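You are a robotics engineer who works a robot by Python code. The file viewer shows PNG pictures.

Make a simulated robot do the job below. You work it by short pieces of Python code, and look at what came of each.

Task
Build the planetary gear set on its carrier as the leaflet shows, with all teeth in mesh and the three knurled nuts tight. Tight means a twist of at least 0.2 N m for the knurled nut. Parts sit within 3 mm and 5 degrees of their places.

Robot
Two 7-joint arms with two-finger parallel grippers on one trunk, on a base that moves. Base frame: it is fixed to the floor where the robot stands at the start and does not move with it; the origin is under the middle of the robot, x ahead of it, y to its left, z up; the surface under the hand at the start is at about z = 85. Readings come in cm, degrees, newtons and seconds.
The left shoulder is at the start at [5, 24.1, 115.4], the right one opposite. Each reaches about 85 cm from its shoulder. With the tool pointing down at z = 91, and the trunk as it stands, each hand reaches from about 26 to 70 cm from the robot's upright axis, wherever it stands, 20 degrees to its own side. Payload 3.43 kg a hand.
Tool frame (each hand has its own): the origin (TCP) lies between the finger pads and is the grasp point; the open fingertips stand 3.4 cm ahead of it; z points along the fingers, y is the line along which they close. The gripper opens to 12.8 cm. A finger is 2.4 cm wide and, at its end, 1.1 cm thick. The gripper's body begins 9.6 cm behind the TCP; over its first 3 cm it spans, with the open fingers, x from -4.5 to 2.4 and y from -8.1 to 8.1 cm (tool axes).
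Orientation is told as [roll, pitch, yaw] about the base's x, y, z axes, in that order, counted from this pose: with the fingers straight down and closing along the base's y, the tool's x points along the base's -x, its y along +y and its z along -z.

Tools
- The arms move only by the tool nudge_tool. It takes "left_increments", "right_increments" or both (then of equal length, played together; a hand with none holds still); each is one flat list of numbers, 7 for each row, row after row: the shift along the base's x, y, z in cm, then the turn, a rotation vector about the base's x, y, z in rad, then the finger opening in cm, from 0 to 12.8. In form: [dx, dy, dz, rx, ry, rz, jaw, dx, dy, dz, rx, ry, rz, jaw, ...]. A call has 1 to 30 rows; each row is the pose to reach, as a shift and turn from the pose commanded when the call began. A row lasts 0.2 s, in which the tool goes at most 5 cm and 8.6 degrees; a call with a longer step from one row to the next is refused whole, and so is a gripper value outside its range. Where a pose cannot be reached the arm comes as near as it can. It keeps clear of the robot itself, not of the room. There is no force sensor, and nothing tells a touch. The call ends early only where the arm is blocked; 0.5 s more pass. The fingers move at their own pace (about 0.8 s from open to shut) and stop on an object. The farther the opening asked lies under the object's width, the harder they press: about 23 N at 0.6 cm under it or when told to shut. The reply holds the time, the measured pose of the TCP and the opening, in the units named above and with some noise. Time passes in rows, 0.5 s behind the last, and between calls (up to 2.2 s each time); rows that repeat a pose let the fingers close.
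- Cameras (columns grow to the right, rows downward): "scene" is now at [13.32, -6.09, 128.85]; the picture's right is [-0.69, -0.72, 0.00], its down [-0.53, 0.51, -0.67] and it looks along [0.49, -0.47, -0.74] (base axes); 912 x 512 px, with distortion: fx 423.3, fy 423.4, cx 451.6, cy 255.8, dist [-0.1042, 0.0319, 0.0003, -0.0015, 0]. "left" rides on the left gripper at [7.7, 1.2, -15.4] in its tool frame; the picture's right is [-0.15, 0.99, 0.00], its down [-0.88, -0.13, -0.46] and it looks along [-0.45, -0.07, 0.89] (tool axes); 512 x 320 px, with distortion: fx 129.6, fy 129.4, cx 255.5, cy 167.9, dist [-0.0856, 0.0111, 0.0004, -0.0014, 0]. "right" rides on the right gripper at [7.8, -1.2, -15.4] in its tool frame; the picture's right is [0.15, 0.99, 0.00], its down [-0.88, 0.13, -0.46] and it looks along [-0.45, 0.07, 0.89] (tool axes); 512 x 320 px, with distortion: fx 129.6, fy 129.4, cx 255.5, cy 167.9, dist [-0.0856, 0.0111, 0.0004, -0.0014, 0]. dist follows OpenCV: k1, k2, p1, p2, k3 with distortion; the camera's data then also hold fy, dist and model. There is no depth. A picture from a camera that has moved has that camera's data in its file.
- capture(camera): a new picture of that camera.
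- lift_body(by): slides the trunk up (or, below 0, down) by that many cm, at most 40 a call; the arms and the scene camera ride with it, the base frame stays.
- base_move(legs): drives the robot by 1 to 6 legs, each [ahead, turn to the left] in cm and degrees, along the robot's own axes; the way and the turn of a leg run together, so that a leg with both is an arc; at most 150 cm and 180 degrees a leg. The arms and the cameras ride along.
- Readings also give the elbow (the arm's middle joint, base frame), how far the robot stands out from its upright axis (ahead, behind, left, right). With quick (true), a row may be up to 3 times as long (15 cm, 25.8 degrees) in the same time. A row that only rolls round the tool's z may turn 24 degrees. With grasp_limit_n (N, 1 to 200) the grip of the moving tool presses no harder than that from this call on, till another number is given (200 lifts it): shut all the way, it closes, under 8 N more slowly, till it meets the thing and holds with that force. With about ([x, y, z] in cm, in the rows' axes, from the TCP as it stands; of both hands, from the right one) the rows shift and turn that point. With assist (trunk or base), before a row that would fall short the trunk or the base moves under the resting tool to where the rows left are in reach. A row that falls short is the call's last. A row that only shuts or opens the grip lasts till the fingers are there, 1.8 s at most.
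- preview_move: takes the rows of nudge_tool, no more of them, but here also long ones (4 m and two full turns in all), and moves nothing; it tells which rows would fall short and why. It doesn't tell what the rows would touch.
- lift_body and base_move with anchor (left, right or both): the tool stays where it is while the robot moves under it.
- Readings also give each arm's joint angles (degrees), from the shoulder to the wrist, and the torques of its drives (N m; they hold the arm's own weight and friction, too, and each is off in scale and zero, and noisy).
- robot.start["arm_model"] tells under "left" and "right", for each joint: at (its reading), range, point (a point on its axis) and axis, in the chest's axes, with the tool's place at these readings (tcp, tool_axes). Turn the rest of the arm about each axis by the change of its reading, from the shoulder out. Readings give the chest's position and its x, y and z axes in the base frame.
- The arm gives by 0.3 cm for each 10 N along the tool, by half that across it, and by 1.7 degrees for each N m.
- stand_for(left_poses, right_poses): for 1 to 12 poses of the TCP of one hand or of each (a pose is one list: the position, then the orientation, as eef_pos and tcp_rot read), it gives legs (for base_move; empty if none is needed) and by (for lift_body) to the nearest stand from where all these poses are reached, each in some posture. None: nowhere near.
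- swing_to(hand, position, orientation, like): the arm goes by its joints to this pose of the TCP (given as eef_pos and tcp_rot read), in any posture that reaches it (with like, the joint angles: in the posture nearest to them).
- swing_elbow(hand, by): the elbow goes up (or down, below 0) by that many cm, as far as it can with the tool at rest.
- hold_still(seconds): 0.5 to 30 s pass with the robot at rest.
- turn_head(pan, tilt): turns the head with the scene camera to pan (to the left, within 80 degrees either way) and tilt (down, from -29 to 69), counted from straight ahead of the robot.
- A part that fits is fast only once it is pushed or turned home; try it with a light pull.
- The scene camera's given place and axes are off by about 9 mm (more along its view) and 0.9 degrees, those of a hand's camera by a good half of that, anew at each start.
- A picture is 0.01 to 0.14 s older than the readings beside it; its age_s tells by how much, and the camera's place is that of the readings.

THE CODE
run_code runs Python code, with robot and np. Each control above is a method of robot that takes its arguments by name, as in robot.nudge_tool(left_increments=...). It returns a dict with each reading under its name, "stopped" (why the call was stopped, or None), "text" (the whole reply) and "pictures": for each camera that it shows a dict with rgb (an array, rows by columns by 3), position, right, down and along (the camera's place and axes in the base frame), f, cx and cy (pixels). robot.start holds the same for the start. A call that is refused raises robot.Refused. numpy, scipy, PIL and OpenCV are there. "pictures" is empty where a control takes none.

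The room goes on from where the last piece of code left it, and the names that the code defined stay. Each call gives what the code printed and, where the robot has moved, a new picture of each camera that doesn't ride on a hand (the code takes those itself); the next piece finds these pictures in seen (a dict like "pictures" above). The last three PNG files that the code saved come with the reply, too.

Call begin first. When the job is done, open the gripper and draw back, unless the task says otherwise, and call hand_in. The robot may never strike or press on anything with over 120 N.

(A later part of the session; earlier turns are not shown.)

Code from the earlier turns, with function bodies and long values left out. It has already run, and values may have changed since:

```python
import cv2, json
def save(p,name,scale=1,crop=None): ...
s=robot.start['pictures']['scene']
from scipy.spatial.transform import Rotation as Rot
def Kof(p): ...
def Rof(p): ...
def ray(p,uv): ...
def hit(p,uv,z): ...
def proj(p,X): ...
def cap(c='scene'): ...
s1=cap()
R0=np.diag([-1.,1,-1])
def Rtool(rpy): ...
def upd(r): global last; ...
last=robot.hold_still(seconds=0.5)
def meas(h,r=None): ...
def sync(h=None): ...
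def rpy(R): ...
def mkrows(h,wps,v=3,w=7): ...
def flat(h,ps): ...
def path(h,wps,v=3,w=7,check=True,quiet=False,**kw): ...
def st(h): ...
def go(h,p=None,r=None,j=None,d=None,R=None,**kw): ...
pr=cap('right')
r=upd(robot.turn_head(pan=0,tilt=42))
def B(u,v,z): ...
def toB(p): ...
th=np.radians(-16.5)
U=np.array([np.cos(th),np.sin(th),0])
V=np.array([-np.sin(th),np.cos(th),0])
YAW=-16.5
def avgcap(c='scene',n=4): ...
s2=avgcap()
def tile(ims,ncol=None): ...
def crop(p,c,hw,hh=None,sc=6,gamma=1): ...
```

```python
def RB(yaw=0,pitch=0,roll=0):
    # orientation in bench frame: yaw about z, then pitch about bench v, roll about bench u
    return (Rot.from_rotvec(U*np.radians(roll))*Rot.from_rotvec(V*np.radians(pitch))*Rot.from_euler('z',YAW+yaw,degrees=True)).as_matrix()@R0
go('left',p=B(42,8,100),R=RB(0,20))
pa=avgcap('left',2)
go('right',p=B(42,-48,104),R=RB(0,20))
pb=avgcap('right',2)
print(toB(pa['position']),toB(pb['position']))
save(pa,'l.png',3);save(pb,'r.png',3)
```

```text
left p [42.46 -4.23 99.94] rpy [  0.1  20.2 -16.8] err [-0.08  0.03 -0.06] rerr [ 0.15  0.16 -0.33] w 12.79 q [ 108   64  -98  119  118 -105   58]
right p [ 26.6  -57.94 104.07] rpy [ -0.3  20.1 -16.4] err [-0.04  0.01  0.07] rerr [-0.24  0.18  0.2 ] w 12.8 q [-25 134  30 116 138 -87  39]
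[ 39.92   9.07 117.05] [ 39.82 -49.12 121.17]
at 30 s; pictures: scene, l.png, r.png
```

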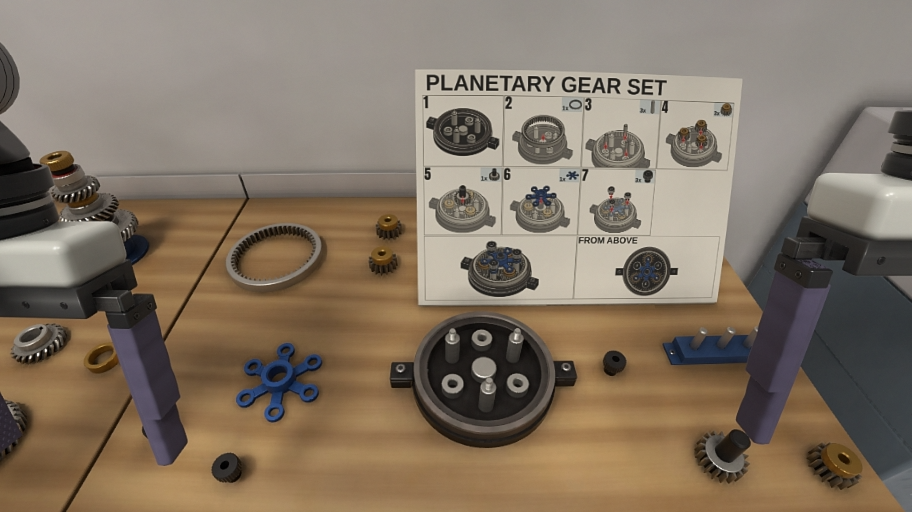

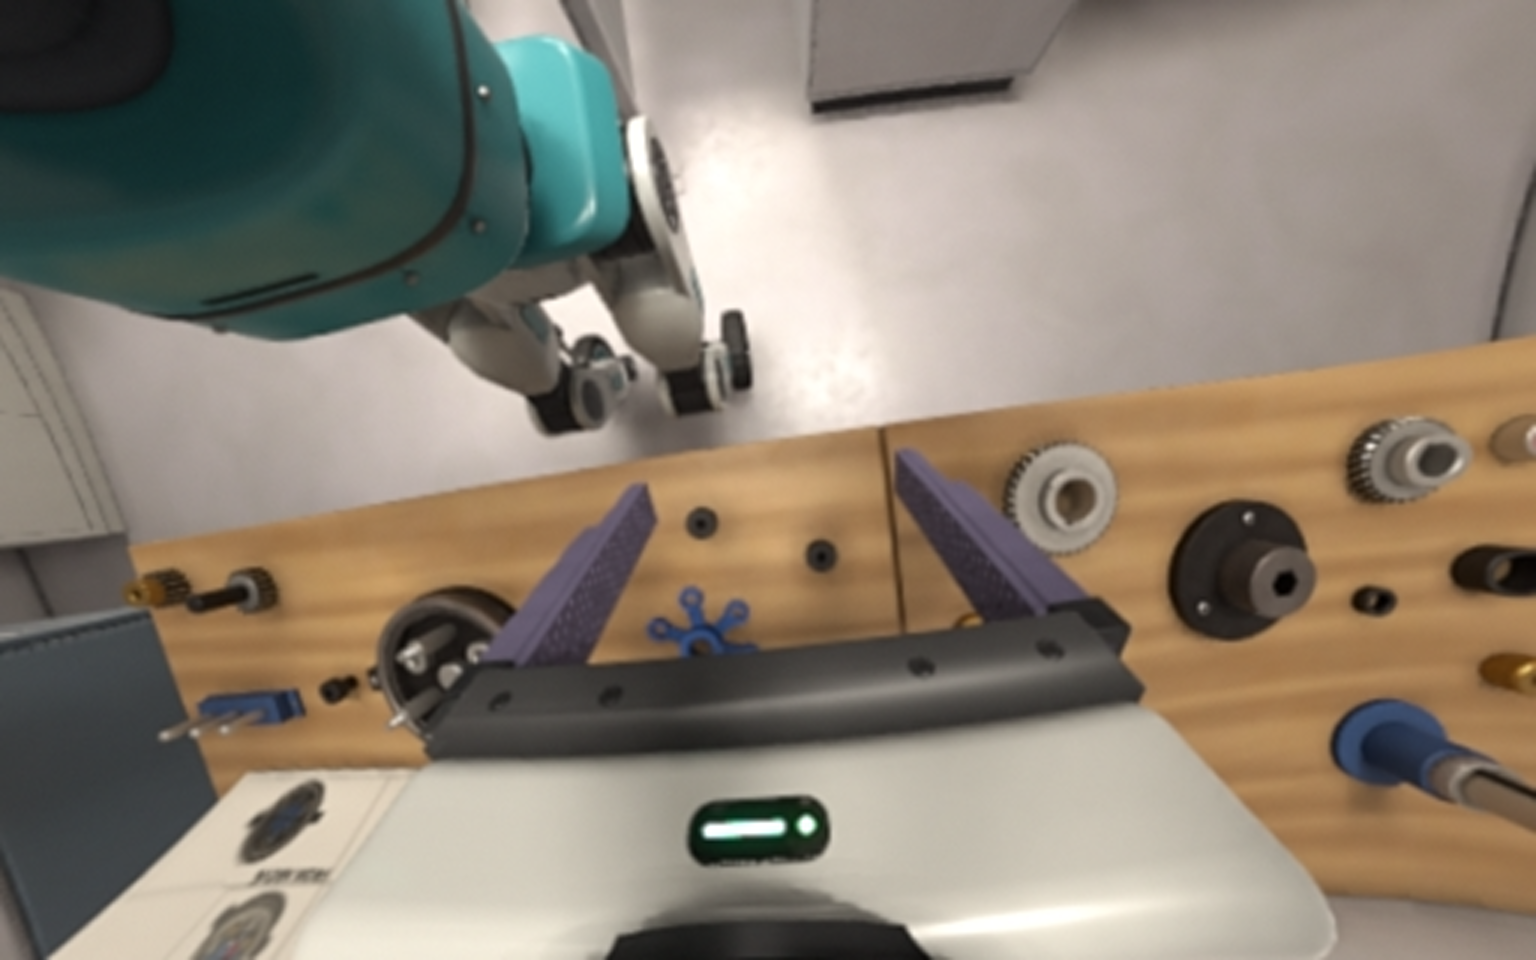

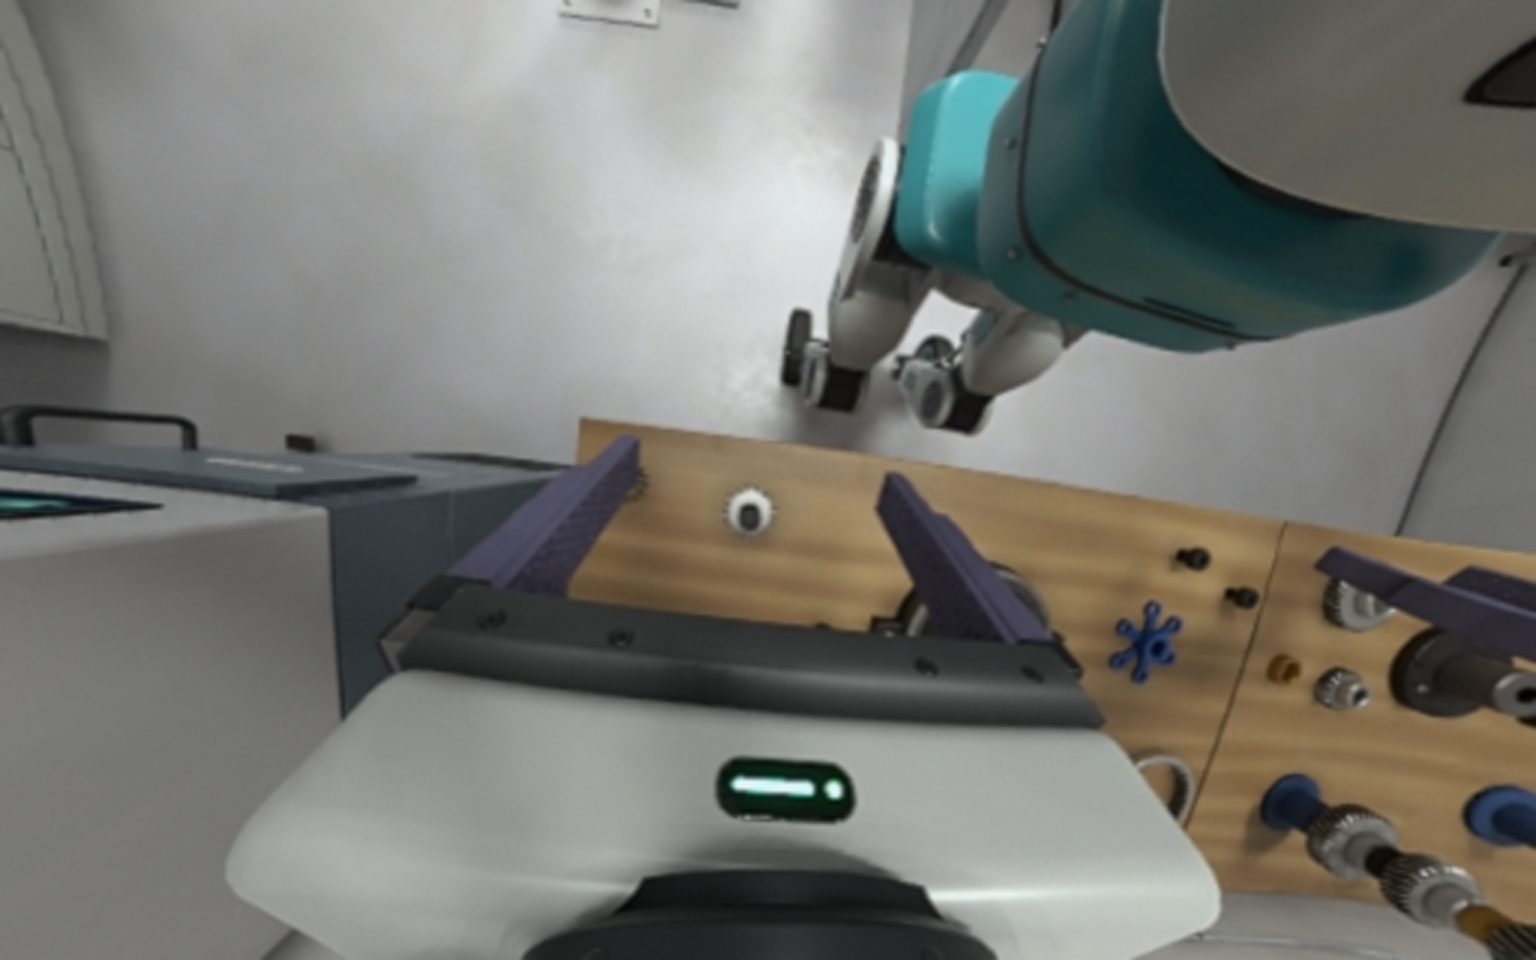

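```python
def tri(obs):
    A=np.zeros((3,3));b=np.zeros(3)
    for p,uv in obs:
        d=ray(p,uv)[0]; M=np.eye(3)-np.outer(d,d); A+=M; b+=M@p['position']
    X=np.linalg.solve(A,b); return X
print('slot',toB(tri([(pa,(260/3,290/3)),(pb,(1190/3,313/3))])))
print('belly',toB(tri([(pa,(280/3,338/3)),(pb,(1200/3,350/3))])))
print('knee R',toB(tri([(pa,(560/3,432/3)),(pb,(838/3,412/3))])))
print('thigh R',toB(tri([(pa,(510/3,390/3)),(pb,(860/3,368/3))])))
print('edge',toB(hit(pb,[(581/3,419/3),(1284/3,521/3)],85)),toB(hit(pa,[(882/3,428/3),(130/3,545/3)],85)))
for u,v,pt in [(84,-9.7,0),(84,-9.7,-25),(75.4,-9.8,0),(77.2,7.6,0)]:
    print(u,v,pt,robot.stand_for(left_poses=[list(B(u,v,90))+list(rpy(RB(0,pt)))])['text'].replace('\n',' '))
```

```text
slot [ 25.46 -20.23  97.43]
belly [ 28.24 -19.34  97.68]
knee R [ 29.2  -33.06  45.24]
thigh R [ 23.2  -33.14  57.58]
edge [[ 38.63 -64.75  85.  ]
 [ 37.9   14.92  85.  ]] [[ 38.79  17.09  85.  ]
 [ 38.73 -63.87  85.  ]]
84 -9.7 0 legs: [[0.0, -60.0]] by: 0.0
84 -9.7 -25 legs: [[7.5, 0.0], [0.0, -15.0]] by: 0.0
75.4 -9.8 0 legs: [[7.5, 0.0], [0.0, -15.0]] by: 0.0
77.2 7.6 0 legs: [[7.5, 0.0], [0.0, -15.0]] by: 0.0
at 30 s; pictures: scene
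```

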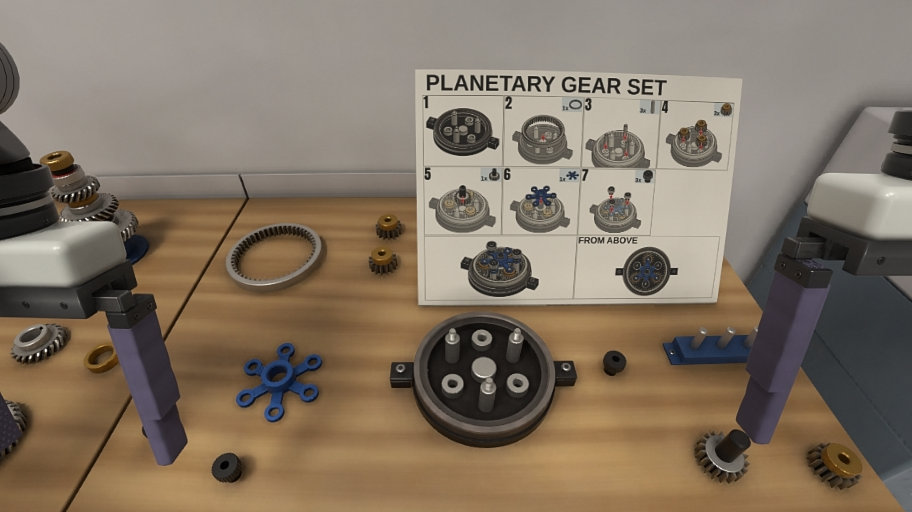

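```python
go('left',p=B(42,14,104),R=RB(0,0)); go('right',p=B(42,-54,106),R=RB(0,0))
r=upd(robot.base_move(legs=[[5.5,0]])); sync(); print(r['stopped'],r['robot x, y, heading'],toB(np.array(r['chest position'])))
SV=[]
def snap(c,n=3):
    p=avgcap(c,n); p['cam']=c
    if c!='scene': p['tp'],p['tR']=meas(c)
    p['head']=list(last['head pan, tilt']); return p
for pan,tilt in [(0,50),(25,42),(-25,42),(0,35),(-5,46)]:
    upd(robot.turn_head(pan=pan,tilt=tilt)); SV.append(snap('scene'))
save(tile([p['rgb'] for p in SV[:4]],2),'a.png')
```

```text
left p [ 44.25   1.46 104.09] rpy [ -0.1   0.  -16.8] err [ 0.   -0.03  0.09] rerr [-0.1   0.03 -0.3 ] w 12.79 q [ 116   82  -90  129  110 -107   50]
right p [ 25.06 -63.86 106.07] rpy [  0.    0.3 -16.6] err [ 0.13 -0.16  0.07] rerr [ 0.09  0.29 -0.1 ] w 12.8 q [  1 113  19 126 120 -91  40]
None [10.67, -23.89, -16.8] [ 17.02 -19.67 115.38]
at 40 s; pictures: scene, a.png
```

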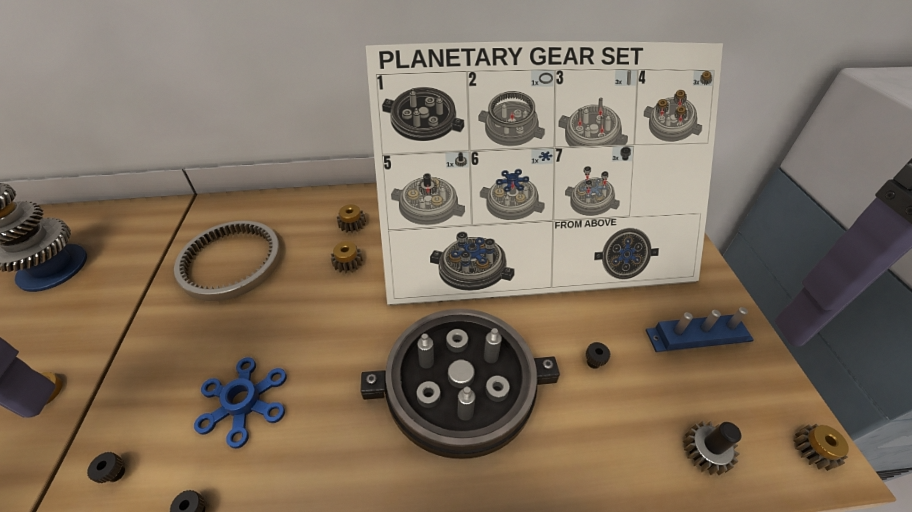

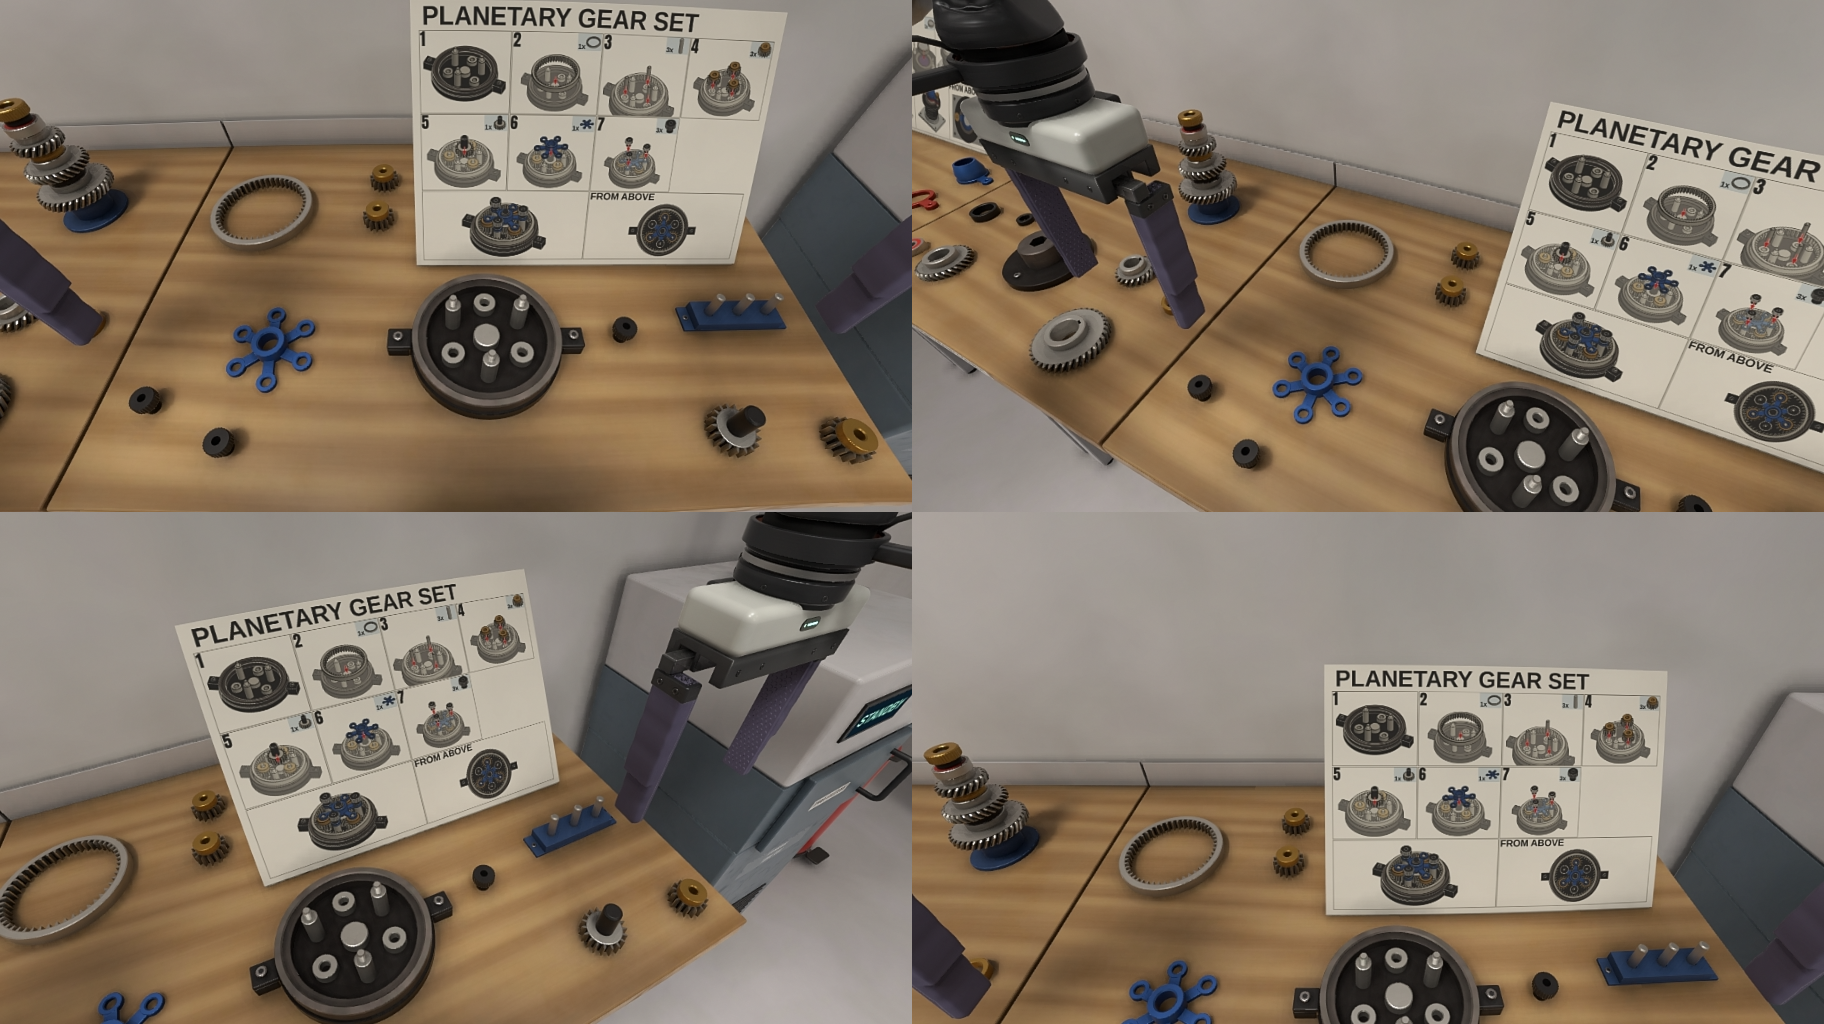

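```python
print(toB(tri([(s2,(416,70)),(SV[4],(366,45)),(SV[2],(175,114)),(s1,(331,155))])),toB(tri([(s2,(742,79)),(SV[4],(723,42)),(SV[2],(524,58))])))
HV=[]
go('right',p=B(52,-36,100),R=RB(0,0)); HV.append(snap('right'))
go('right',p=B(57,-23.7,96),R=RB(0,0)); HV.append(snap('right'))
save(tile([crop(p,(256,130),200,120,4) for p in HV],1),'a.png')
print({k:v for k,v in HV[1].items() if k not in('rgb','f32')})
```

```text
[ 81.49 -15.67 112.76] [ 79.44 -56.54 113.22]
right p [ 39.7  -49.29 100.1 ] rpy [  0.    0.1 -16.7] err [ 0.07 -0.    0.1 ] rerr [ 0.03  0.1  -0.2 ] w 12.8 q [-42 142  53 124 120 -69  68]
Traceback (most recent call last):
  File "code13", line 5, in <module>
    go('right',p=B(57,-23.7,96),R=RB(0,0)); HV.append(snap('right'))
    ~~^^^^^^^^^^^^^^^^^^^^^^^^^^^^^^^^^^^^
  File "code6", line 49, in go
    return path(h,[wp],**kw)
  File "code6", line 31, in path
    raise RuntimeError('PREVIEW '+t)
RuntimeError: PREVIEW right hand would fall short: row 3, 4, 5 (row 3: joint 1, 2 at its end (1 is at the shoulder); short by 2.0 cm and 0.0 degrees; another posture of the arm reaches the last pose; with assist the robot looks for a place from which the rows are in reach)
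at 42 s; pictures: scene
```

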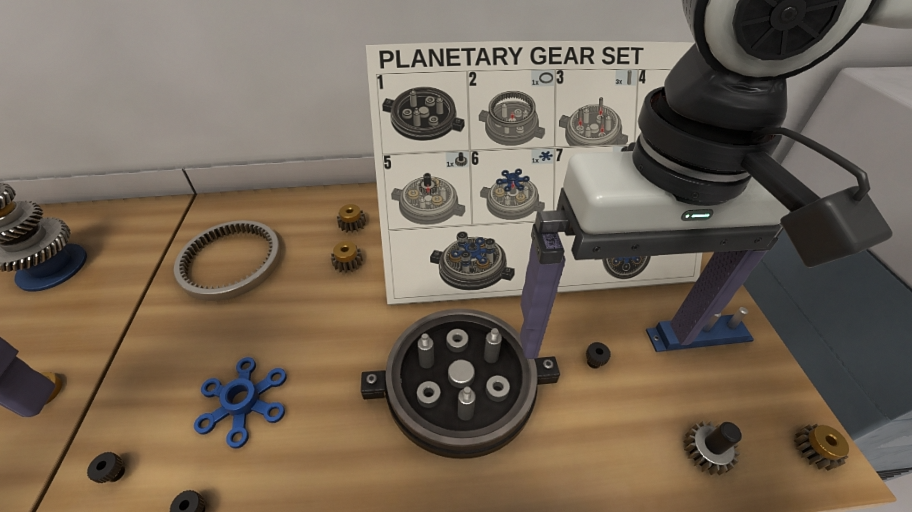

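```python
from scipy.optimize import least_squares
AM=robot.start['arm_model']
def fk(h,q,r=None):
    m=AM[h]; r=r or last
    R=np.eye(3); t=np.zeros(3); pts=[]
    for i in range(7):
        a=np.array(m['axis'][i]); a=a/np.linalg.norm(a); P=np.array(m['point'][i])
        pts.append(R@P+t)
        Ri=Rot.from_rotvec(a*np.radians(q[i]-m['at'][i])).as_matrix()
        t=t+R@(P-Ri@P); R=R@Ri
    C=np.array(r['chest axes']).T; c=np.array(r['chest position'])
    return C@(R@np.array(m['tcp'])+t)+c, C@R@np.array(m['tool_axes']).T, np.array(pts)@C.T+c
def ik(h,p,R,q0,wreg=0.002,marg=3):
    rg=np.array(AM[h]['range']); 
    def f(q):
        a,b,_=fk(h,q); return np.r_[a-p,Rot.from_matrix(b@R.T).as_rotvec()*30,wreg*(q-q0)]
    s=least_squares(f,np.clip(q0,rg[:,0]+marg+.1,rg[:,1]-marg-.1),bounds=(rg[:,0]+marg,rg[:,1]-marg),max_nfev=60)
    return s.x,np.linalg.norm(s.fun[:6])
for h in ['left','right']:
    a,b,pts=fk(h,last[h+'_joint angles']); print(a,meas(h)[0],rpy(b),pts[3],last[h+'_elbow'])
rng=np.random.default_rng(0)
rg=np.array(AM['right']['range'])
for k in range(24):
    q0=rng.uniform(rg[:,0],rg[:,1])
    q,e=ik('right',B(55,-23.7,94),RB(0,0),q0)
    if e<0.1: print(np.round(q),'elbow',toB(fk('right',q)[2][3]),'marg',np.min(np.minimum(q-rg[:,0],rg[:,1]-q)).round())
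```

```text
[ 49.5   -0.06 104.06] [ 49.48  -0.14 103.98] [  0.07   0.15 -16.7 ] [ 36.78  25.39 118.12] [36.82, 25.36, 118.04]
[ 39.49 -49.22 100.05] [ 39.7  -49.29 100.1 ] [ -0.15   0.16 -16.74] [ 20.61 -70.31 133.51] [20.86, -70.36, 133.49]
[ 139.    0. -139.  109.  142.  -45.   62.] elbow [ 43.32 -42.67 137.78] marg 8.0
[ 87.  21. -83. 109. -90.  96. -93.] elbow [ 51.38 -53.35 114.23] marg 19.0
[ 114.   18. -111.  109.  -72.   71.  -97.] elbow [ 49.57 -51.78 126.86] marg 35.0
[  72.   17.  -66.  109.   78. -112.   85.] elbow [ 50.7  -51.4  106.73] marg 3.0
[  72.   17.  -66.  109.   78. -112.   85.] elbow [ 50.7  -51.4  106.73] marg 3.0
[  72.   17.  -66.  109.   78. -112.   85.] elbow [ 50.7  -51.4  106.73] marg 3.0
[  72.   17.  -66.  109.   78. -112.   85.] elbow [ 50.7  -51.4  106.73] marg 3.0
[ 87.  21. -82. 109. -91.  97. -93.] elbow [ 51.38 -53.32 113.97] marg 18.0
[  72.   17.  -66.  109.   78. -112.   85.] elbow [ 50.7  -51.4  106.73] marg 3.0
at 42 s; pictures: none, as the robot has not moved
```

```python
qn=np.array(last['right_joint angles'])
for P in [B(42,-54,106),B(40,-60,100),B(45,-62,102),B(36,-62,100),B(48,-62,104)]:
    qa,e=ik('right',P,RB(0,0),np.array([10,105,0,120,110,-95,40.]))
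    qb,e2=ik('right',P,RB(0,0),np.array([100,70,-90,120,110,-95,40.]))
    tr=np.array([toB(fk('right',qa+(qb-qa)*t)[0]) for t in np.linspace(0,1,11)])
    print(toB(P),qa.round(),round(e,2),qb.round(),round(e2,2),tr.min(0),tr.max(0))
print(toB(tri([(s2,(866,106)),(SV[4],(843,68)),(SV[2],(626,62))])),toB(tri([(SV[2],(775,272)),(s1,(748,277)),(s,(762,135))])))
```

```text
[ 42. -54. 106.] [ 25. 106.   4. 136. 121. -98.  45.] 0.0 [ 147.   88. -113.  136.  118. -112.   53.] 0.02 [ 41.17 -54.76 104.78] [ 42.01 -53.34 106.  ]
[ 40. -60. 100.] [ 40. 125. -35. 138. 115. -77.  23.] 0.0 [ 105.  106.  -82.  138.  104. -108.   34.] 0.0 [ 38.86 -60.32  99.26] [ 40.   -59.86 100.  ]
[ 45. -62. 102.] [ 31. 115. -23. 126. 113. -86.  23.] 0.0 [ 106.   97.  -82.  126.  103. -110.   31.] 0.0 [ 43.65 -62.86 100.99] [ 45. -62. 102.]
[ 36. -62. 100.] [ 48. 135. -46. 140. 117. -76.  13.] 0.0 [ 106.  116.  -80.  140.  105. -111.   26.] 0.0 [ 34.98 -62.    99.29] [ 36.  -61.6 100. ]
[ 48. -62. 104.] [ 21. 105.  -6. 120. 110. -97.  27.] 0.0 [ 107.   90.  -82.  120.  103. -112.   32.] 0.0 [ 46.78 -63.09 102.94] [ 48. -62. 104.]
[ 87.02 -83.67 107.38] [ 51.05 -92.57  84.52]
at 42 s; pictures: none, as the robot has not moved
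```

```python
go('right',p=B(48,-56,105),R=RB(0,0))
qb,e2=ik('right',B(48,-56,105),RB(0,0),np.array([115,70,-90,120,110,-95,40.])); print(qb,e2)
r=upd(robot.swing_to(hand='right',position=list(map(float,B(48,-56,105))),orientation=[0,0,YAW],like=list(map(float,qb))))
print(r['stopped']); st('right'); print(toB(np.array(r['right_elbow'])),r['chest position'])
go('right',p=B(52,-36,100),R=RB(0,0)); HV.append(snap('right'))
go('right',p=B(57,-23.7,96),R=RB(0,0)); HV.append(snap('right'))
print(toB(np.array(last['right_elbow'])))
save(tile([crop(p,(256,130),200,120,4) for p in HV[-1:]],1),'a.png')
print({k:v for k,v in HV[-1].items() if k not in('rgb','f32')})
```

```text
right p [ 30.04 -67.27 104.93] rpy [  0.3  -0.1 -16.6] err [-0.08  0.06 -0.07] rerr [ 0.26 -0.18 -0.1 ] w 12.8 q [ -20   99   44  125  111 -103   42]
[ 116.8    83.23  -90.13  125.06  108.53 -109.53   44.69] 0.00018065551961920907
None
right p [ 30.13 -67.36 104.88] rpy [  0.2   0.2 -16.8] err [ 0.01 -0.03 -0.12] rerr [ 0.25  0.13 -0.3 ] w 12.8 q [  60   80  -33  126  103 -115   47]
[ 27.94 -74.37 115.39] [10.66, -23.74, 117.45]
right p [ 39.64 -49.08 100.1 ] rpy [ -0.3   0.  -16.5] err [0.01 0.21 0.1 ] rerr [-0.29  0.09  0.  ] w 12.8 q [  72   39  -56  125   90 -116   81]
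right p [ 47.88 -38.9   95.99] rpy [ -0.2   0.1 -16.5] err [-0.04  0.01 -0.01] rerr [-0.16  0.15  0.  ] w 12.8 q [ 86  20 -82 104  88 -98  83]
[ 51.3  -52.88 115.72]
{'position': array([ 40.06, -37.67, 111.49]), 'right': array([ 0.14,  0.99, -0.  ]), 'down': array([ 0.88, -0.12,  0.45]), 'along': array([ 0.45, -0.07, -0.89]), 'f': 129.6, 'cx': 255.5, 'cy': 167.9, 'fy': 129.4, 'dist': array([-0.09,  0.01,  0.  , -0.  ,  0.  ]), 'model': 'radial', 'age_s': 0.094, 'sd': array([0., 0., 0.]), 'cam': 'right', 'tp': array([ 47.88, -38.9 ,  95.99]), 'tR': array([[-0.96,  0.28, -0.  ],
       [ 0.28,  0.96, -0.  ],
       [ 0.  , -0.  , -1.  ]]), 'head': [-5.0, 45.9]}
at 52 s; pictures: scene, a.png
```

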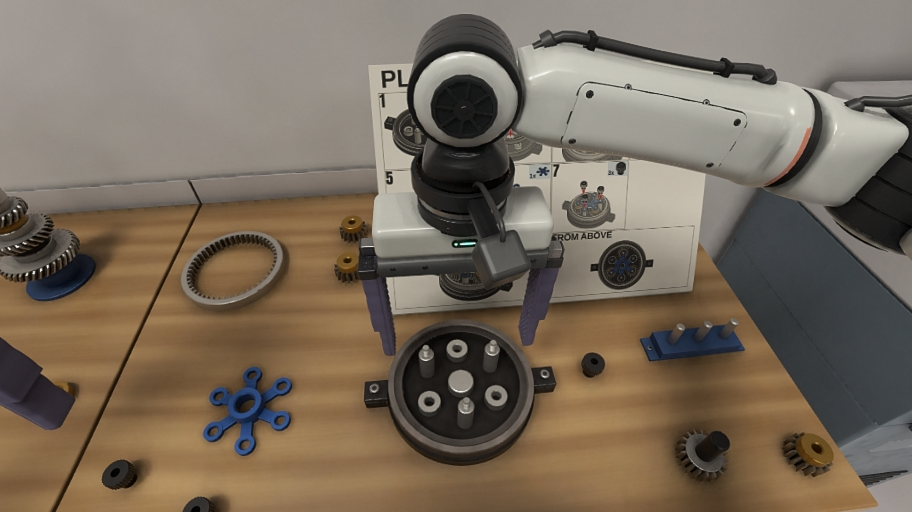

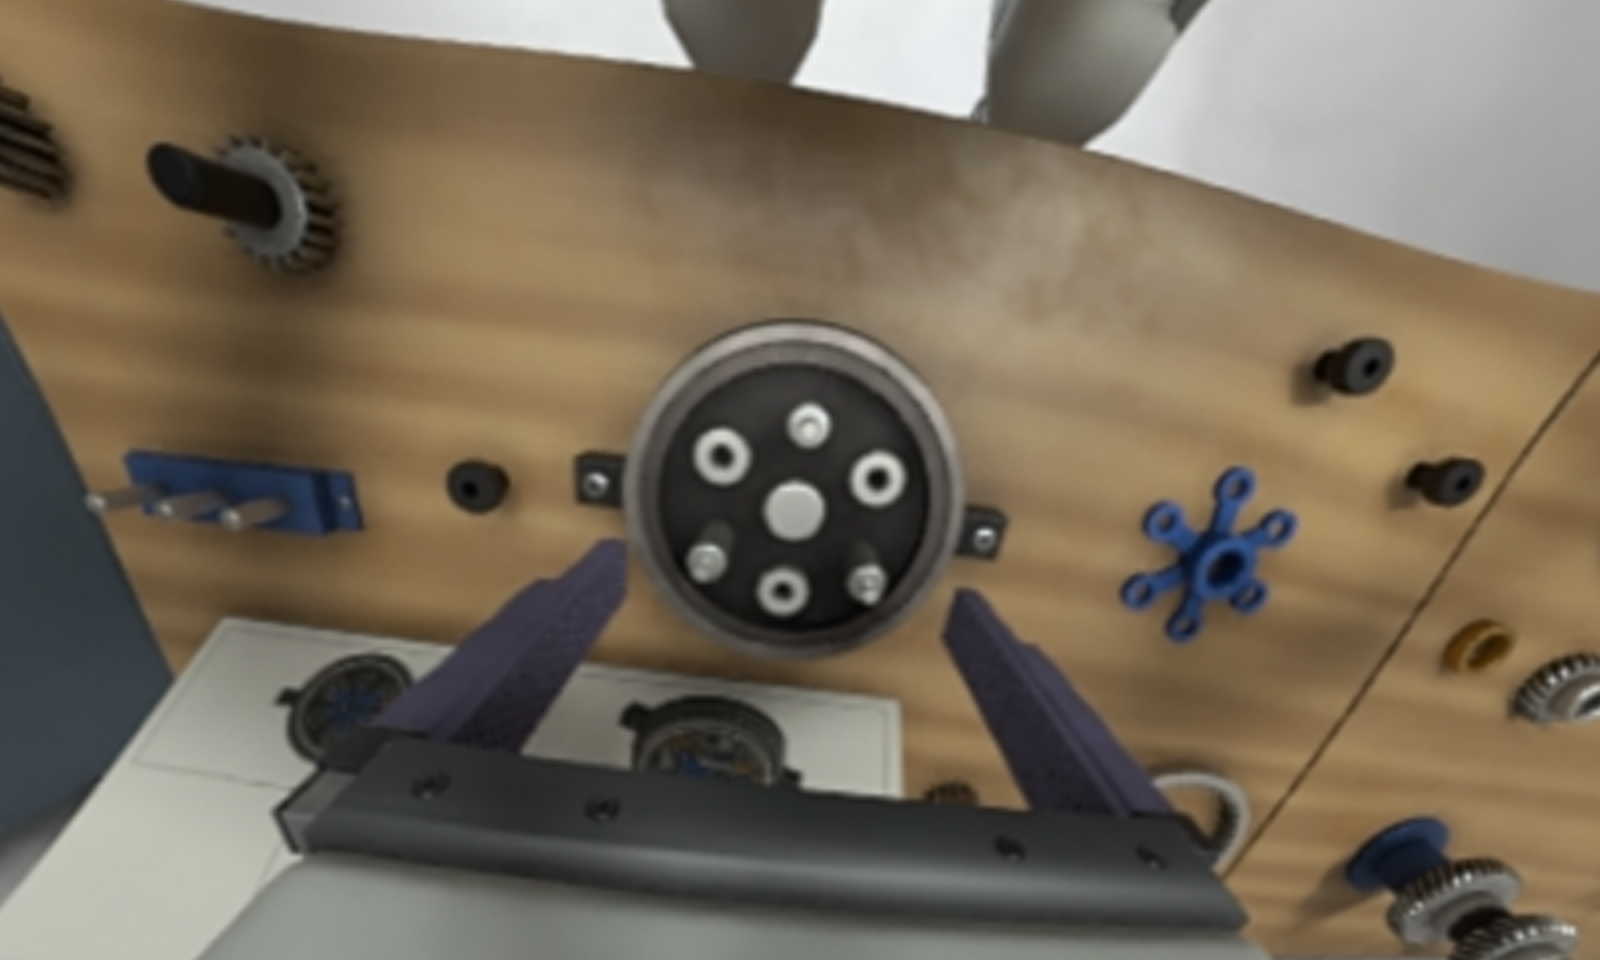

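```python
views=[(55,-24,96,-40,0,0),(54,-24,97,-75,0,0),(53,-30,100,-30,10,10),(58,-24,98,0,-20,0),(52,-20,98,0,12,-12),(55,-24,96,45,0,0),(55,-22,96,90,0,0),(53,-24,99,90,0,18),(55,-24,104,135,0,0),(53,-24,96,180,0,0),(53,-20,97,225,0,0),(54,-24,100,150,8,0),(55,-28,96,60,-12,-10),(56,-24,106,0,0,0),(58,-33,96,0,0,0),(58,-15,96,0,0,0)]
for u,v,z,y,pt,ro in views:
    try:
        go('right',p=B(u,v,z),R=RB(y,pt,ro),quiet=True); upd(robot.hold_still(seconds=0.5)); st('right'); HV.append(snap('right',2))
    except RuntimeError as e: print(u,v,z,y,str(e)[:200])
save(tile([crop(p,(256,130),130,100,1.7) for p in HV],5),'a.png')
```

```text
right p [ 46.03 -38.56  96.01] rpy [  0.1  -0.1 -56.3] err [0.11 0.07 0.01] rerr [-0.03 -0.14  0.2 ] w 12.8 q [ 85  21 -80 109  88 -99 126]
right p [ 45.01 -38.43  97.01] rpy [  0.1  -0.2 -91.4] err [ 0.05 -0.08  0.01] rerr [-0.2  -0.09  0.1 ] w 12.8 q [  85   21  -79  111   88 -101  164]
right p [ 42.33 -43.99  99.99] rpy [  3.8  13.5 -45.3] err [ 0.03 -0.17 -0.01] rerr [-0.08 -0.04 -0.13] w 12.8 q [ 83  38 -71 113 103 -98 106]
right p [ 48.87 -39.6   98.04] rpy [  0.1 -20.1 -16.2] err [ 0.07 -0.12  0.04] rerr [ 0.06 -0.12  0.33] w 12.8 q [ 89  22 -83 119  72 -98  94]
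right p [ 44.18 -33.97  98.05] rpy [-12.3  11.5 -18.8] err [ 0.   -0.02  0.05] rerr [-0.11 -0.21  0.24] w 12.8 q [  96    5  -92   92  108 -102   88]
right p [ 45.93 -38.62  95.92] rpy [ 0.  -0.2 28.4] err [ 0.01  0.01 -0.08] rerr [ 0.1  -0.18 -0.1 ] w 12.8 q [ 93  22 -89 109  94 -91  42]
right p [ 46.55 -36.76  95.99] rpy [ 0.   0.3 73.6] err [ 0.06 -0.05 -0.01] rerr [-0.29  0.08  0.1 ] w 12.8 q [ 92  18 -88 106  92 -92  -2]
right p [ 44.05 -38.15  99.03] rpy [  0.  -18.1  73.4] err [ 0.05 -0.09  0.03] rerr [ 0.1  -0.03 -0.1 ] w 12.8 q [ 87  36 -79 120  94 -81  -6]
right p [ 46.2  -38.67 103.98] rpy [  0.   -0.2 118.3] err [ 0.28 -0.04 -0.02] rerr [ 0.18  0.1  -0.2 ] w 12.8 q [  97   21  -80  106  100 -100  -49]
right p [ 44.11 -38.13  96.07] rpy [  0.   -0.1 163.4] err [ 0.11 -0.07  0.07] rerr [ 0.03  0.1  -0.1 ] w 12.8 q [ 88  22 -84 113  90 -95 -90]
right p [ 45.12 -34.17  97.  ] rpy [  -0.1    0.  -151.3] err [-0.02  0.06  0.  ] rerr [0.09 0.05 0.2 ] w 12.8 q [  88   14  -83  108   90  -97 -133]
right p [ 45.03 -38.33  99.91] rpy [  4.   -6.8 133.4] err [ 0.07  0.02 -0.09] rerr [-0.08 -0.1   0.14] w 12.8 q [ 92  21 -82 103 102 -99 -66]
right p [ 44.8  -42.36  96.09] rpy [-15.2   2.6  44.3] err [0.02 0.11 0.09] rerr [ 0.2  -0.02  0.11] w 12.8 q [ 96  22 -93 119  83 -97  34]
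right p [ 46.9  -38.84 106.14] rpy [  0.2   0.1 -16.7] err [0.02 0.08 0.14] rerr [ 0.22  0.04 -0.2 ] w 12.8 q [102  21 -82 102 104 -99  84]
right p [ 46.24 -48.24  96.  ] rpy [  0.2   0.1 -16.6] err [ 0.   -0.13  0.  ] rerr [ 0.22  0.04 -0.1 ] w 12.8 q [ 91  38 -88 111  92 -92  74]
right p [ 51.35 -30.89  96.01] rpy [  0.2   0.1 -16.6] err [-0.   -0.03  0.01] rerr [ 0.22  0.04 -0.1 ] w 12.8 q [ 91   5 -87  89  91 -93  84]
at 89 s; pictures: scene
```

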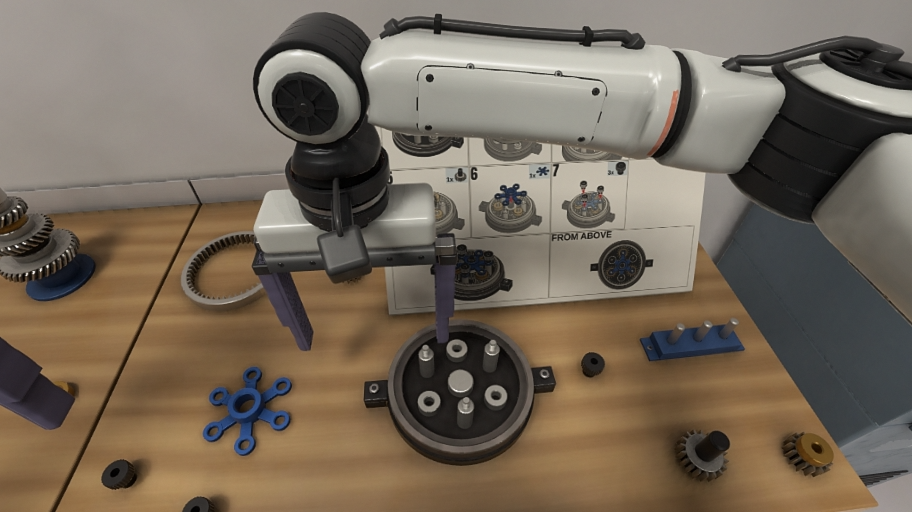

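```python
from scipy.ndimage import map_coordinates, gaussian_filter
CAL={'right':np.zeros(6),'left':np.zeros(6),'scene':np.zeros(6)}
def campose(p,cal=None):
    d=(cal or CAL)[p['cam']]
    if '_R' not in p: p['_R']=Rof(p)
    R=p['_R']; return p['position']+R@d[:3], R@Rot.from_rotvec(d[3:]).as_matrix()
def pj(p,X,cal=None):
    o,R=campose(p,cal); c=(np.asarray(X,float).reshape(-1,3)-o)@R
    x=c[:,0]/c[:,2]; y=c[:,1]/c[:,2]; k1,k2,p1,p2,k3=p['dist']; r2=x*x+y*y; g=1+k1*r2+k2*r2*r2
    return np.c_[p['f']*(x*g+2*p1*x*y+p2*(r2+2*x*x))+p['cx'],p['fy']*(y*g+p1*(r2+2*y*y)+2*p2*x*y)+p['cy']]
def cc(p):
    o,R=campose(p); q=dict(p); q.update(position=o,right=R[:,0],down=R[:,1],along=R[:,2]); return q
def hitB(p,uv,z): return toB(hit(cc(p),uv,z))
def triB(obs): return toB(tri([(cc(p),uv) for p,uv in obs]))
def W(b): b=np.asarray(b,float); return b[...,0:1]*U+b[...,1:2]*V+b[...,2:3]*np.array([0,0,1.])
def pjB(p,b,cal=None): return pj(p,W(b),cal)
def gray(p):
    if '_g' not in p: p['_g']=p['f32']@np.array([.3,.4,.3],np.float32)
    return p['_g']
h=HV[2]
def hp(x,y): return (56+x/4,10+y/4)
s2['cam']='scene'
def sp(x,y): return (380+x/6,300+y/6)
names=['pad','bF','bL','bR','sN','sL','sR']
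hpx=[(795,510),(783,592),(879,479),(722,457),(808,428),(870,590),(703,568)]
spx=[(625,410),(613,232),(438,507),(827,503),(657,488),(437,190),(825,188)]
for n,a,b in zip(names,hpx,spx): print(n,triB([(h,hp(*a)),(s2,sp(*b))]),hitB(h,hp(*a),87.5),hitB(s2,sp(*b),87.5))
def mark(p,pts,c,hw,hh,sc,gamma=1,cols=None):
    im=crop(p,c,hw,hh,sc,gamma).copy()
    for k,P in enumerate(pts):
        for u in pjB(p,P): cv2.circle(im,(int(round((u[0]-c[0]+hw)*sc)),int(round((u[1]-c[1]+hh)*sc))),1,(cols[k] if cols else (255,0,0)),-1)
    return im
def circ(c,r,n=36,a0=0,a1=360):
    t=np.radians(np.linspace(a0,a1,n,endpoint=False)); return np.array(c)+r*np.c_[np.cos(t),np.sin(t),0*t]
C0=hitB(h,hp(795,510),87.5)
save(tile([mark(p,[circ(C0,1.2)],pjB(p,C0)[0],50,45,3.8) for p in HV],5),'a.png')
```

```text
pad [ 54.79 -23.92  88.42] [ 54.95 -24.09  87.5 ] [ 55.46 -23.81  87.5 ]
bF [ 58.72 -23.92  88.71] [ 59.14 -24.09  87.5 ] [ 59.73 -23.83  87.5 ]
bL [ 52.98 -20.37  87.94] [ 52.95 -20.51  87.5 ] [ 53.36 -20.17  87.5 ]
bR [ 52.93 -27.49  88.17] [ 53.03 -27.67  87.5 ] [ 53.34 -27.51  87.5 ]
sN [ 50.89 -24.01  92.06] [ 51.25 -24.05  87.5 ] [ 53.72 -24.32  87.5 ]
sL [ 56.68 -20.49  92.51] [ 58.39 -19.81  87.5 ] [ 60.86 -20.22  87.5 ]
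sR [ 56.1  -27.21  93.56] [ 58.44 -28.15  87.5 ] [ 60.81 -28.35  87.5 ]
at 89 s; pictures: a.png
```

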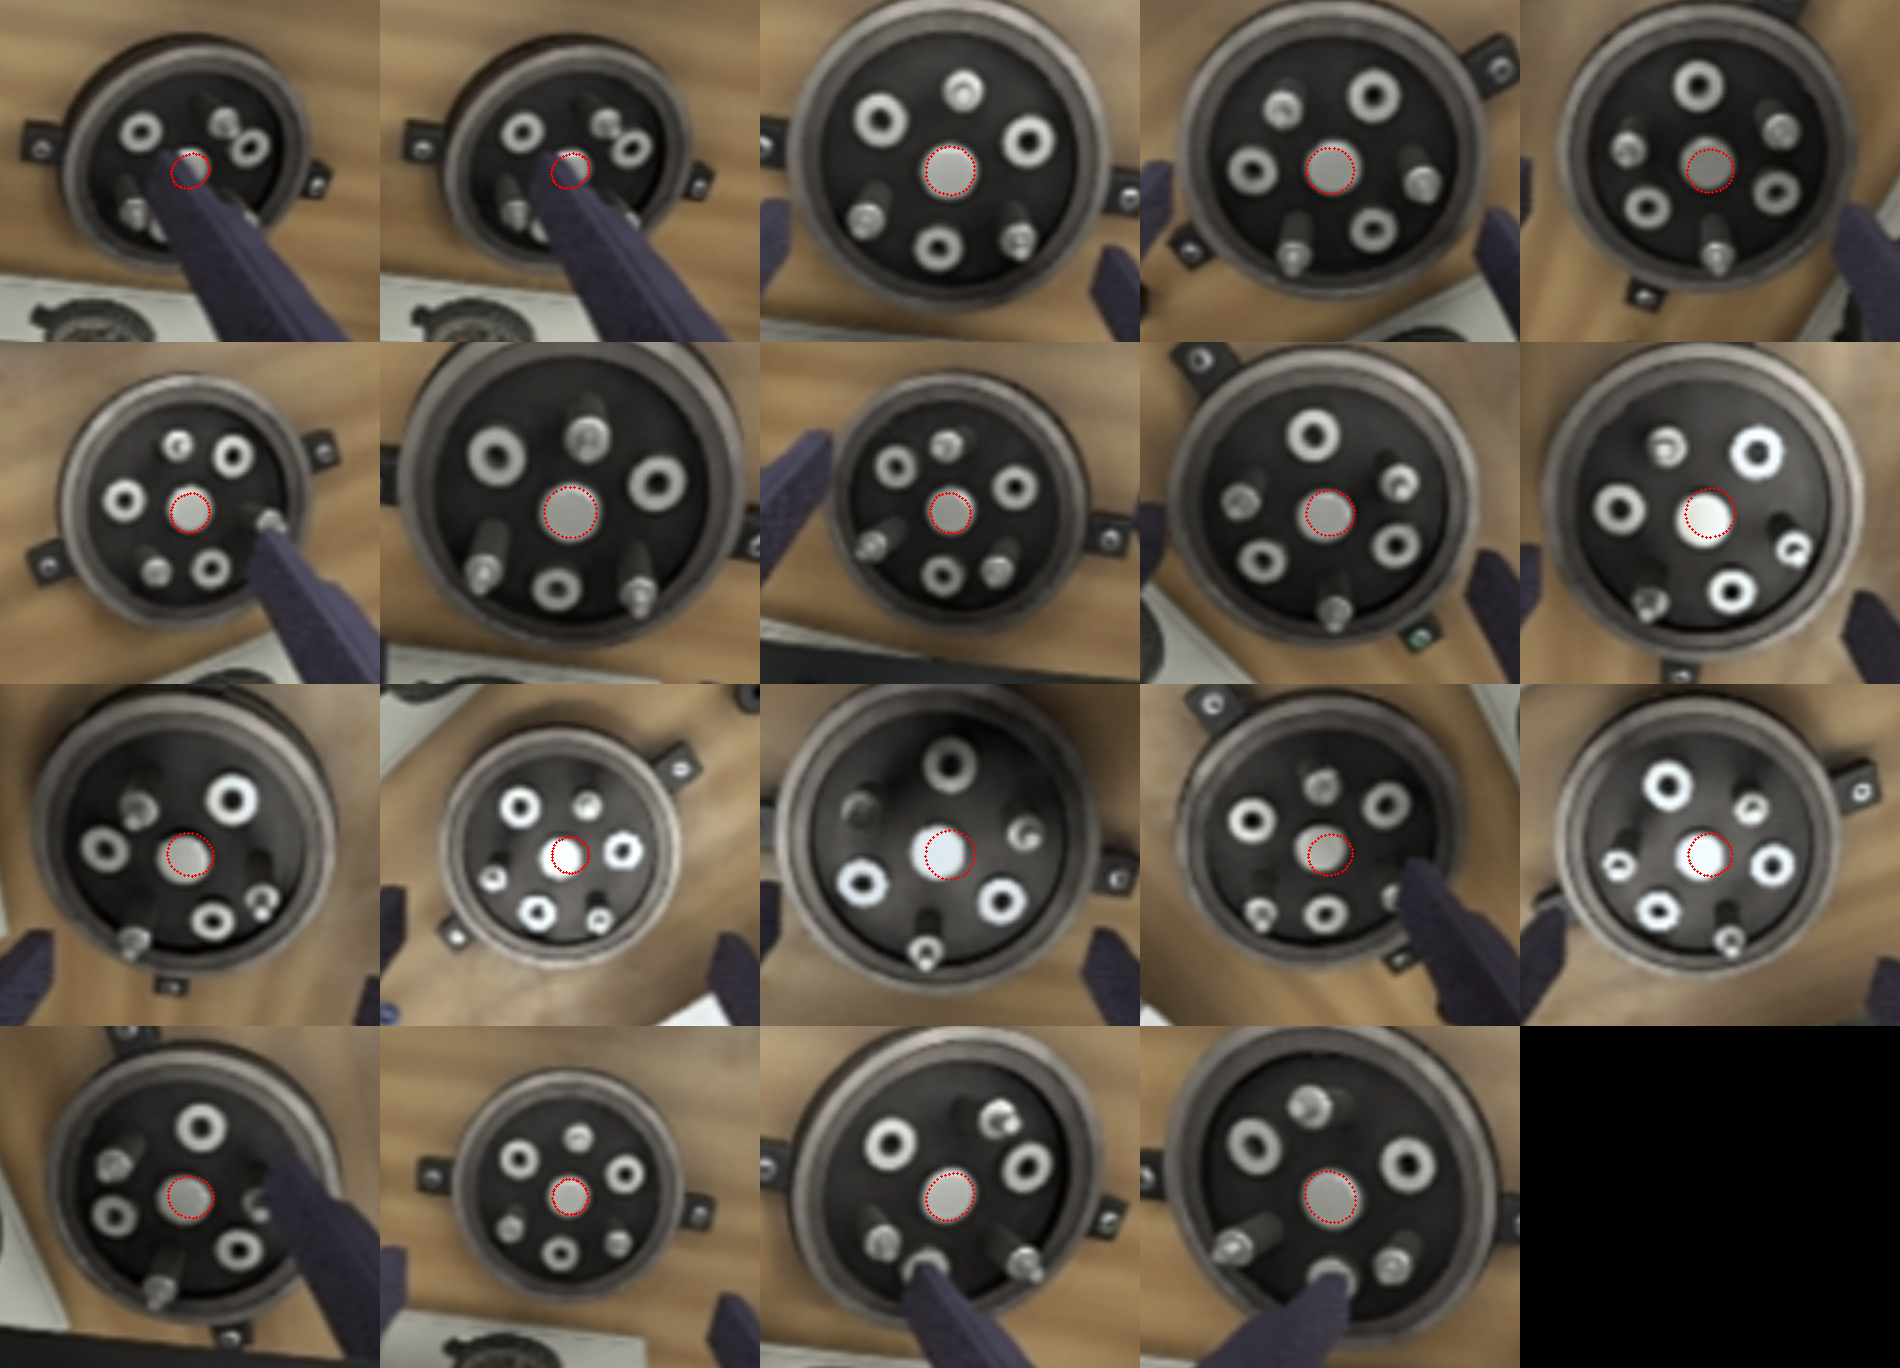

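```python
def edges(p,P,Pout,pol,rng_=2.5,img=None,step=0.25,sig=0.0):
    # P: model points (bench), Pout: the same moved outward; pol=+1: bright inside
    g=gray(p) if img is None else img
    a=pjB(p,P); b=pjB(p,Pout); t=np.roll(a,-1,0)-np.roll(a,1,0)
    if np.linalg.norm(a[0]-a[-1])>3*np.linalg.norm(a[0]-a[1]): t[0]=a[1]-a[0]; t[-1]=a[-1]-a[-2]
    n=np.c_[t[:,1],-t[:,0]]; n/=np.linalg.norm(n,axis=1)[:,None]; n*=np.sign(((b-a)*n).sum(1))[:,None]
    s=np.arange(-rng_-.5,rng_+.51,step)
    xy=a[:,None,:]+s[None,:,None]*n[:,None,:]
    x0,y0=np.maximum(np.floor(xy.reshape(-1,2).min(0)).astype(int)-4,0); x1,y1=np.ceil(xy.reshape(-1,2).max(0)).astype(int)+5
    sub=g[y0:y1,x0:x1]
    if sub.size==0: return a,n,np.zeros(len(a)),np.zeros(len(a))
    pr_=map_coordinates(sub,[xy[...,1]-y0,xy[...,0]-x0],order=3,mode='nearest')
    k=int(round(.5/step)); d=(pr_[:,:-2*k]-pr_[:,2*k:]); d=d*pol if pol else np.abs(d); ss=s[k:-k]
    i=np.argmax(d,1); ok=(i>0)&(i<d.shape[1]-1); i=np.clip(i,1,d.shape[1]-2); r=np.arange(len(i))
    den=d[r,i-1]-2*d[r,i]+d[r,i+1]; off=ss[i]+step*np.clip(0.5*(d[r,i-1]-d[r,i+1])/np.where(den==0,-1,den),-1,1)
    return a,n,off,np.where(ok,d[r,i],0)
def center_obs(p,c,r,pol=1,rng_=3,img=None,thr=8):
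    P=circ(c,r,40); a,n,off,w=edges(p,P,circ(c,r*1.05,40),pol,rng_,img)
    ok=w>max(thr,0.35*np.median(w))
    if ok.sum()<32: return None
    A=np.c_[n,np.ones(len(n))][ok]; f=least_squares(lambda x:A@x-off[ok],np.zeros(3),loss='cauchy',f_scale=.2)
    return pjB(p,c)[0]+f.x[:2],np.sqrt(np.mean(f.fun**2)),f.x[2]
F={'pad':[54.8,-24,88,1.28],'bF':[59,-24,88,1.12],'bL':[52.9,-20.45,88,1.12],'bR':[52.9,-27.6,88,1.12]}
for p in SV: p['cam']='scene'
def bundle(views,F,cams,iters=3,verbose=True):
    nm=list(F)
    for it in range(iters):
        obs=[]
        for vi,p in enumerate(views):
            for k,n in enumerate(nm):
                u=pjB(p,F[n][:3])[0]
                if not(12<u[0]<p['rgb'].shape[1]-12 and 12<u[1]<p['rgb'].shape[0]-12): continue
                o=center_obs(p,F[n][:3],F[n][3],1,(3.5 if p['cam']!='scene' else 6) if it<2 else 2)
                if o is not None and o[1]<(0.45 if it else 0.8): obs.append((vi,k,o[0]))
        def f(x):
            cal=dict(CAL); cal.update({c:x[6*i:6*i+6] for i,c in enumerate(cams)}); X=x[6*len(cams):].reshape(-1,3)
            pr={vi:pjB(views[vi],X,cal) for vi in set(o[0] for o in obs)}
            return np.r_[np.concatenate([pr[vi][k]-u for vi,k,u in obs]),np.concatenate([cal[c]/np.array([.5,.5,.5,.01,.01,.01])*.15 for c in cams])]
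        x0=np.r_[np.concatenate([CAL[c] for c in cams]),np.concatenate([F[n][:3] for n in nm])]
        s_=least_squares(f,x0,loss='soft_l1',f_scale=.3,x_scale='jac')
        for i,c in enumerate(cams): CAL[c]=s_.x[6*i:6*i+6].copy()
        for k,n in enumerate(nm): F[n][:3]=list(s_.x[6*len(cams)+3*k:][:3])
        res=s_.fun[:2*len(obs)].reshape(-1,2)
        print(len(obs),'rms',np.sqrt((res**2).mean()))
    cov=np.linalg.inv(s_.jac.T@s_.jac)*(res**2).mean(); sd=np.sqrt(np.diag(cov))
    for i,c in enumerate(cams): print(c,CAL[c][:3],np.degrees(CAL[c][3:]),'sd',sd[6*i:6*i+3],np.degrees(sd[6*i+3:6*i+6]))
    for k,n in enumerate(nm): print(n,np.round(F[n],3),sd[6*len(cams)+3*k:][:3])
    if verbose:
        for vi in range(len(views)):
            m=[i for i,o in enumerate(obs) if o[0]==vi]
            if m: print(vi,views[vi]['cam'],len(m),res[m].mean(0),res[m].std(0))
bundle(HV[2:],F,['right'],4)
```

```text
66 rms 0.31566961767143814
66 rms 0.30848409963673556
66 rms 0.308407858715303
66 rms 0.3084075795740405
right [ 0.11  0.01 -0.36] [-0.31  0.37  0.42] sd [0.09 0.1  0.07] [0.2  0.18 0.13]
pad [ 54.96 -23.77  87.62   1.28] [0.02 0.02 0.09]
bF [ 59.09 -23.78  87.67   1.12] [0.03 0.02 0.09]
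bL [ 52.92 -20.22  87.7    1.12] [0.02 0.02 0.09]
bR [ 52.93 -27.36  87.67   1.12] [0.02 0.02 0.08]
0 right 4 [ 0.25 -0.16] [0.06 0.06]
1 right 4 [-0.88 -0.19] [0.05 0.06]
2 right 4 [-0.04  0.14] [0.02 0.07]
3 right 4 [-0.2   0.02] [0.06 0.03]
4 right 4 [-0.12  0.45] [0.09 0.07]
5 right 4 [0.02 0.38] [0.04 0.05]
6 right 4 [0.88 0.12] [0.03 0.06]
7 right 4 [-0.12 -0.53] [0.04 0.1 ]
8 right 4 [-0.03  0.15] [0.05 0.04]
9 right 4 [ 0.08 -0.56] [0.07 0.05]
10 right 4 [-0.01  0.06] [0.05 0.06]
11 right 4 [ 0.02 -0.03] [0.04 0.07]
12 right 4 [-0.23 -0.11] [0.09 0.04]
13 right 4 [0.39 0.01] [0.06 0.04]
14 right 4 [0.18 0.04] [0.02 0.04]
15 right 3 [-0.05  0.11] [0.03 0.02]
16 right 3 [ 0.02 -0.18] [0.02 0.03]
at 89 s; pictures: none, as the robot has not moved
```

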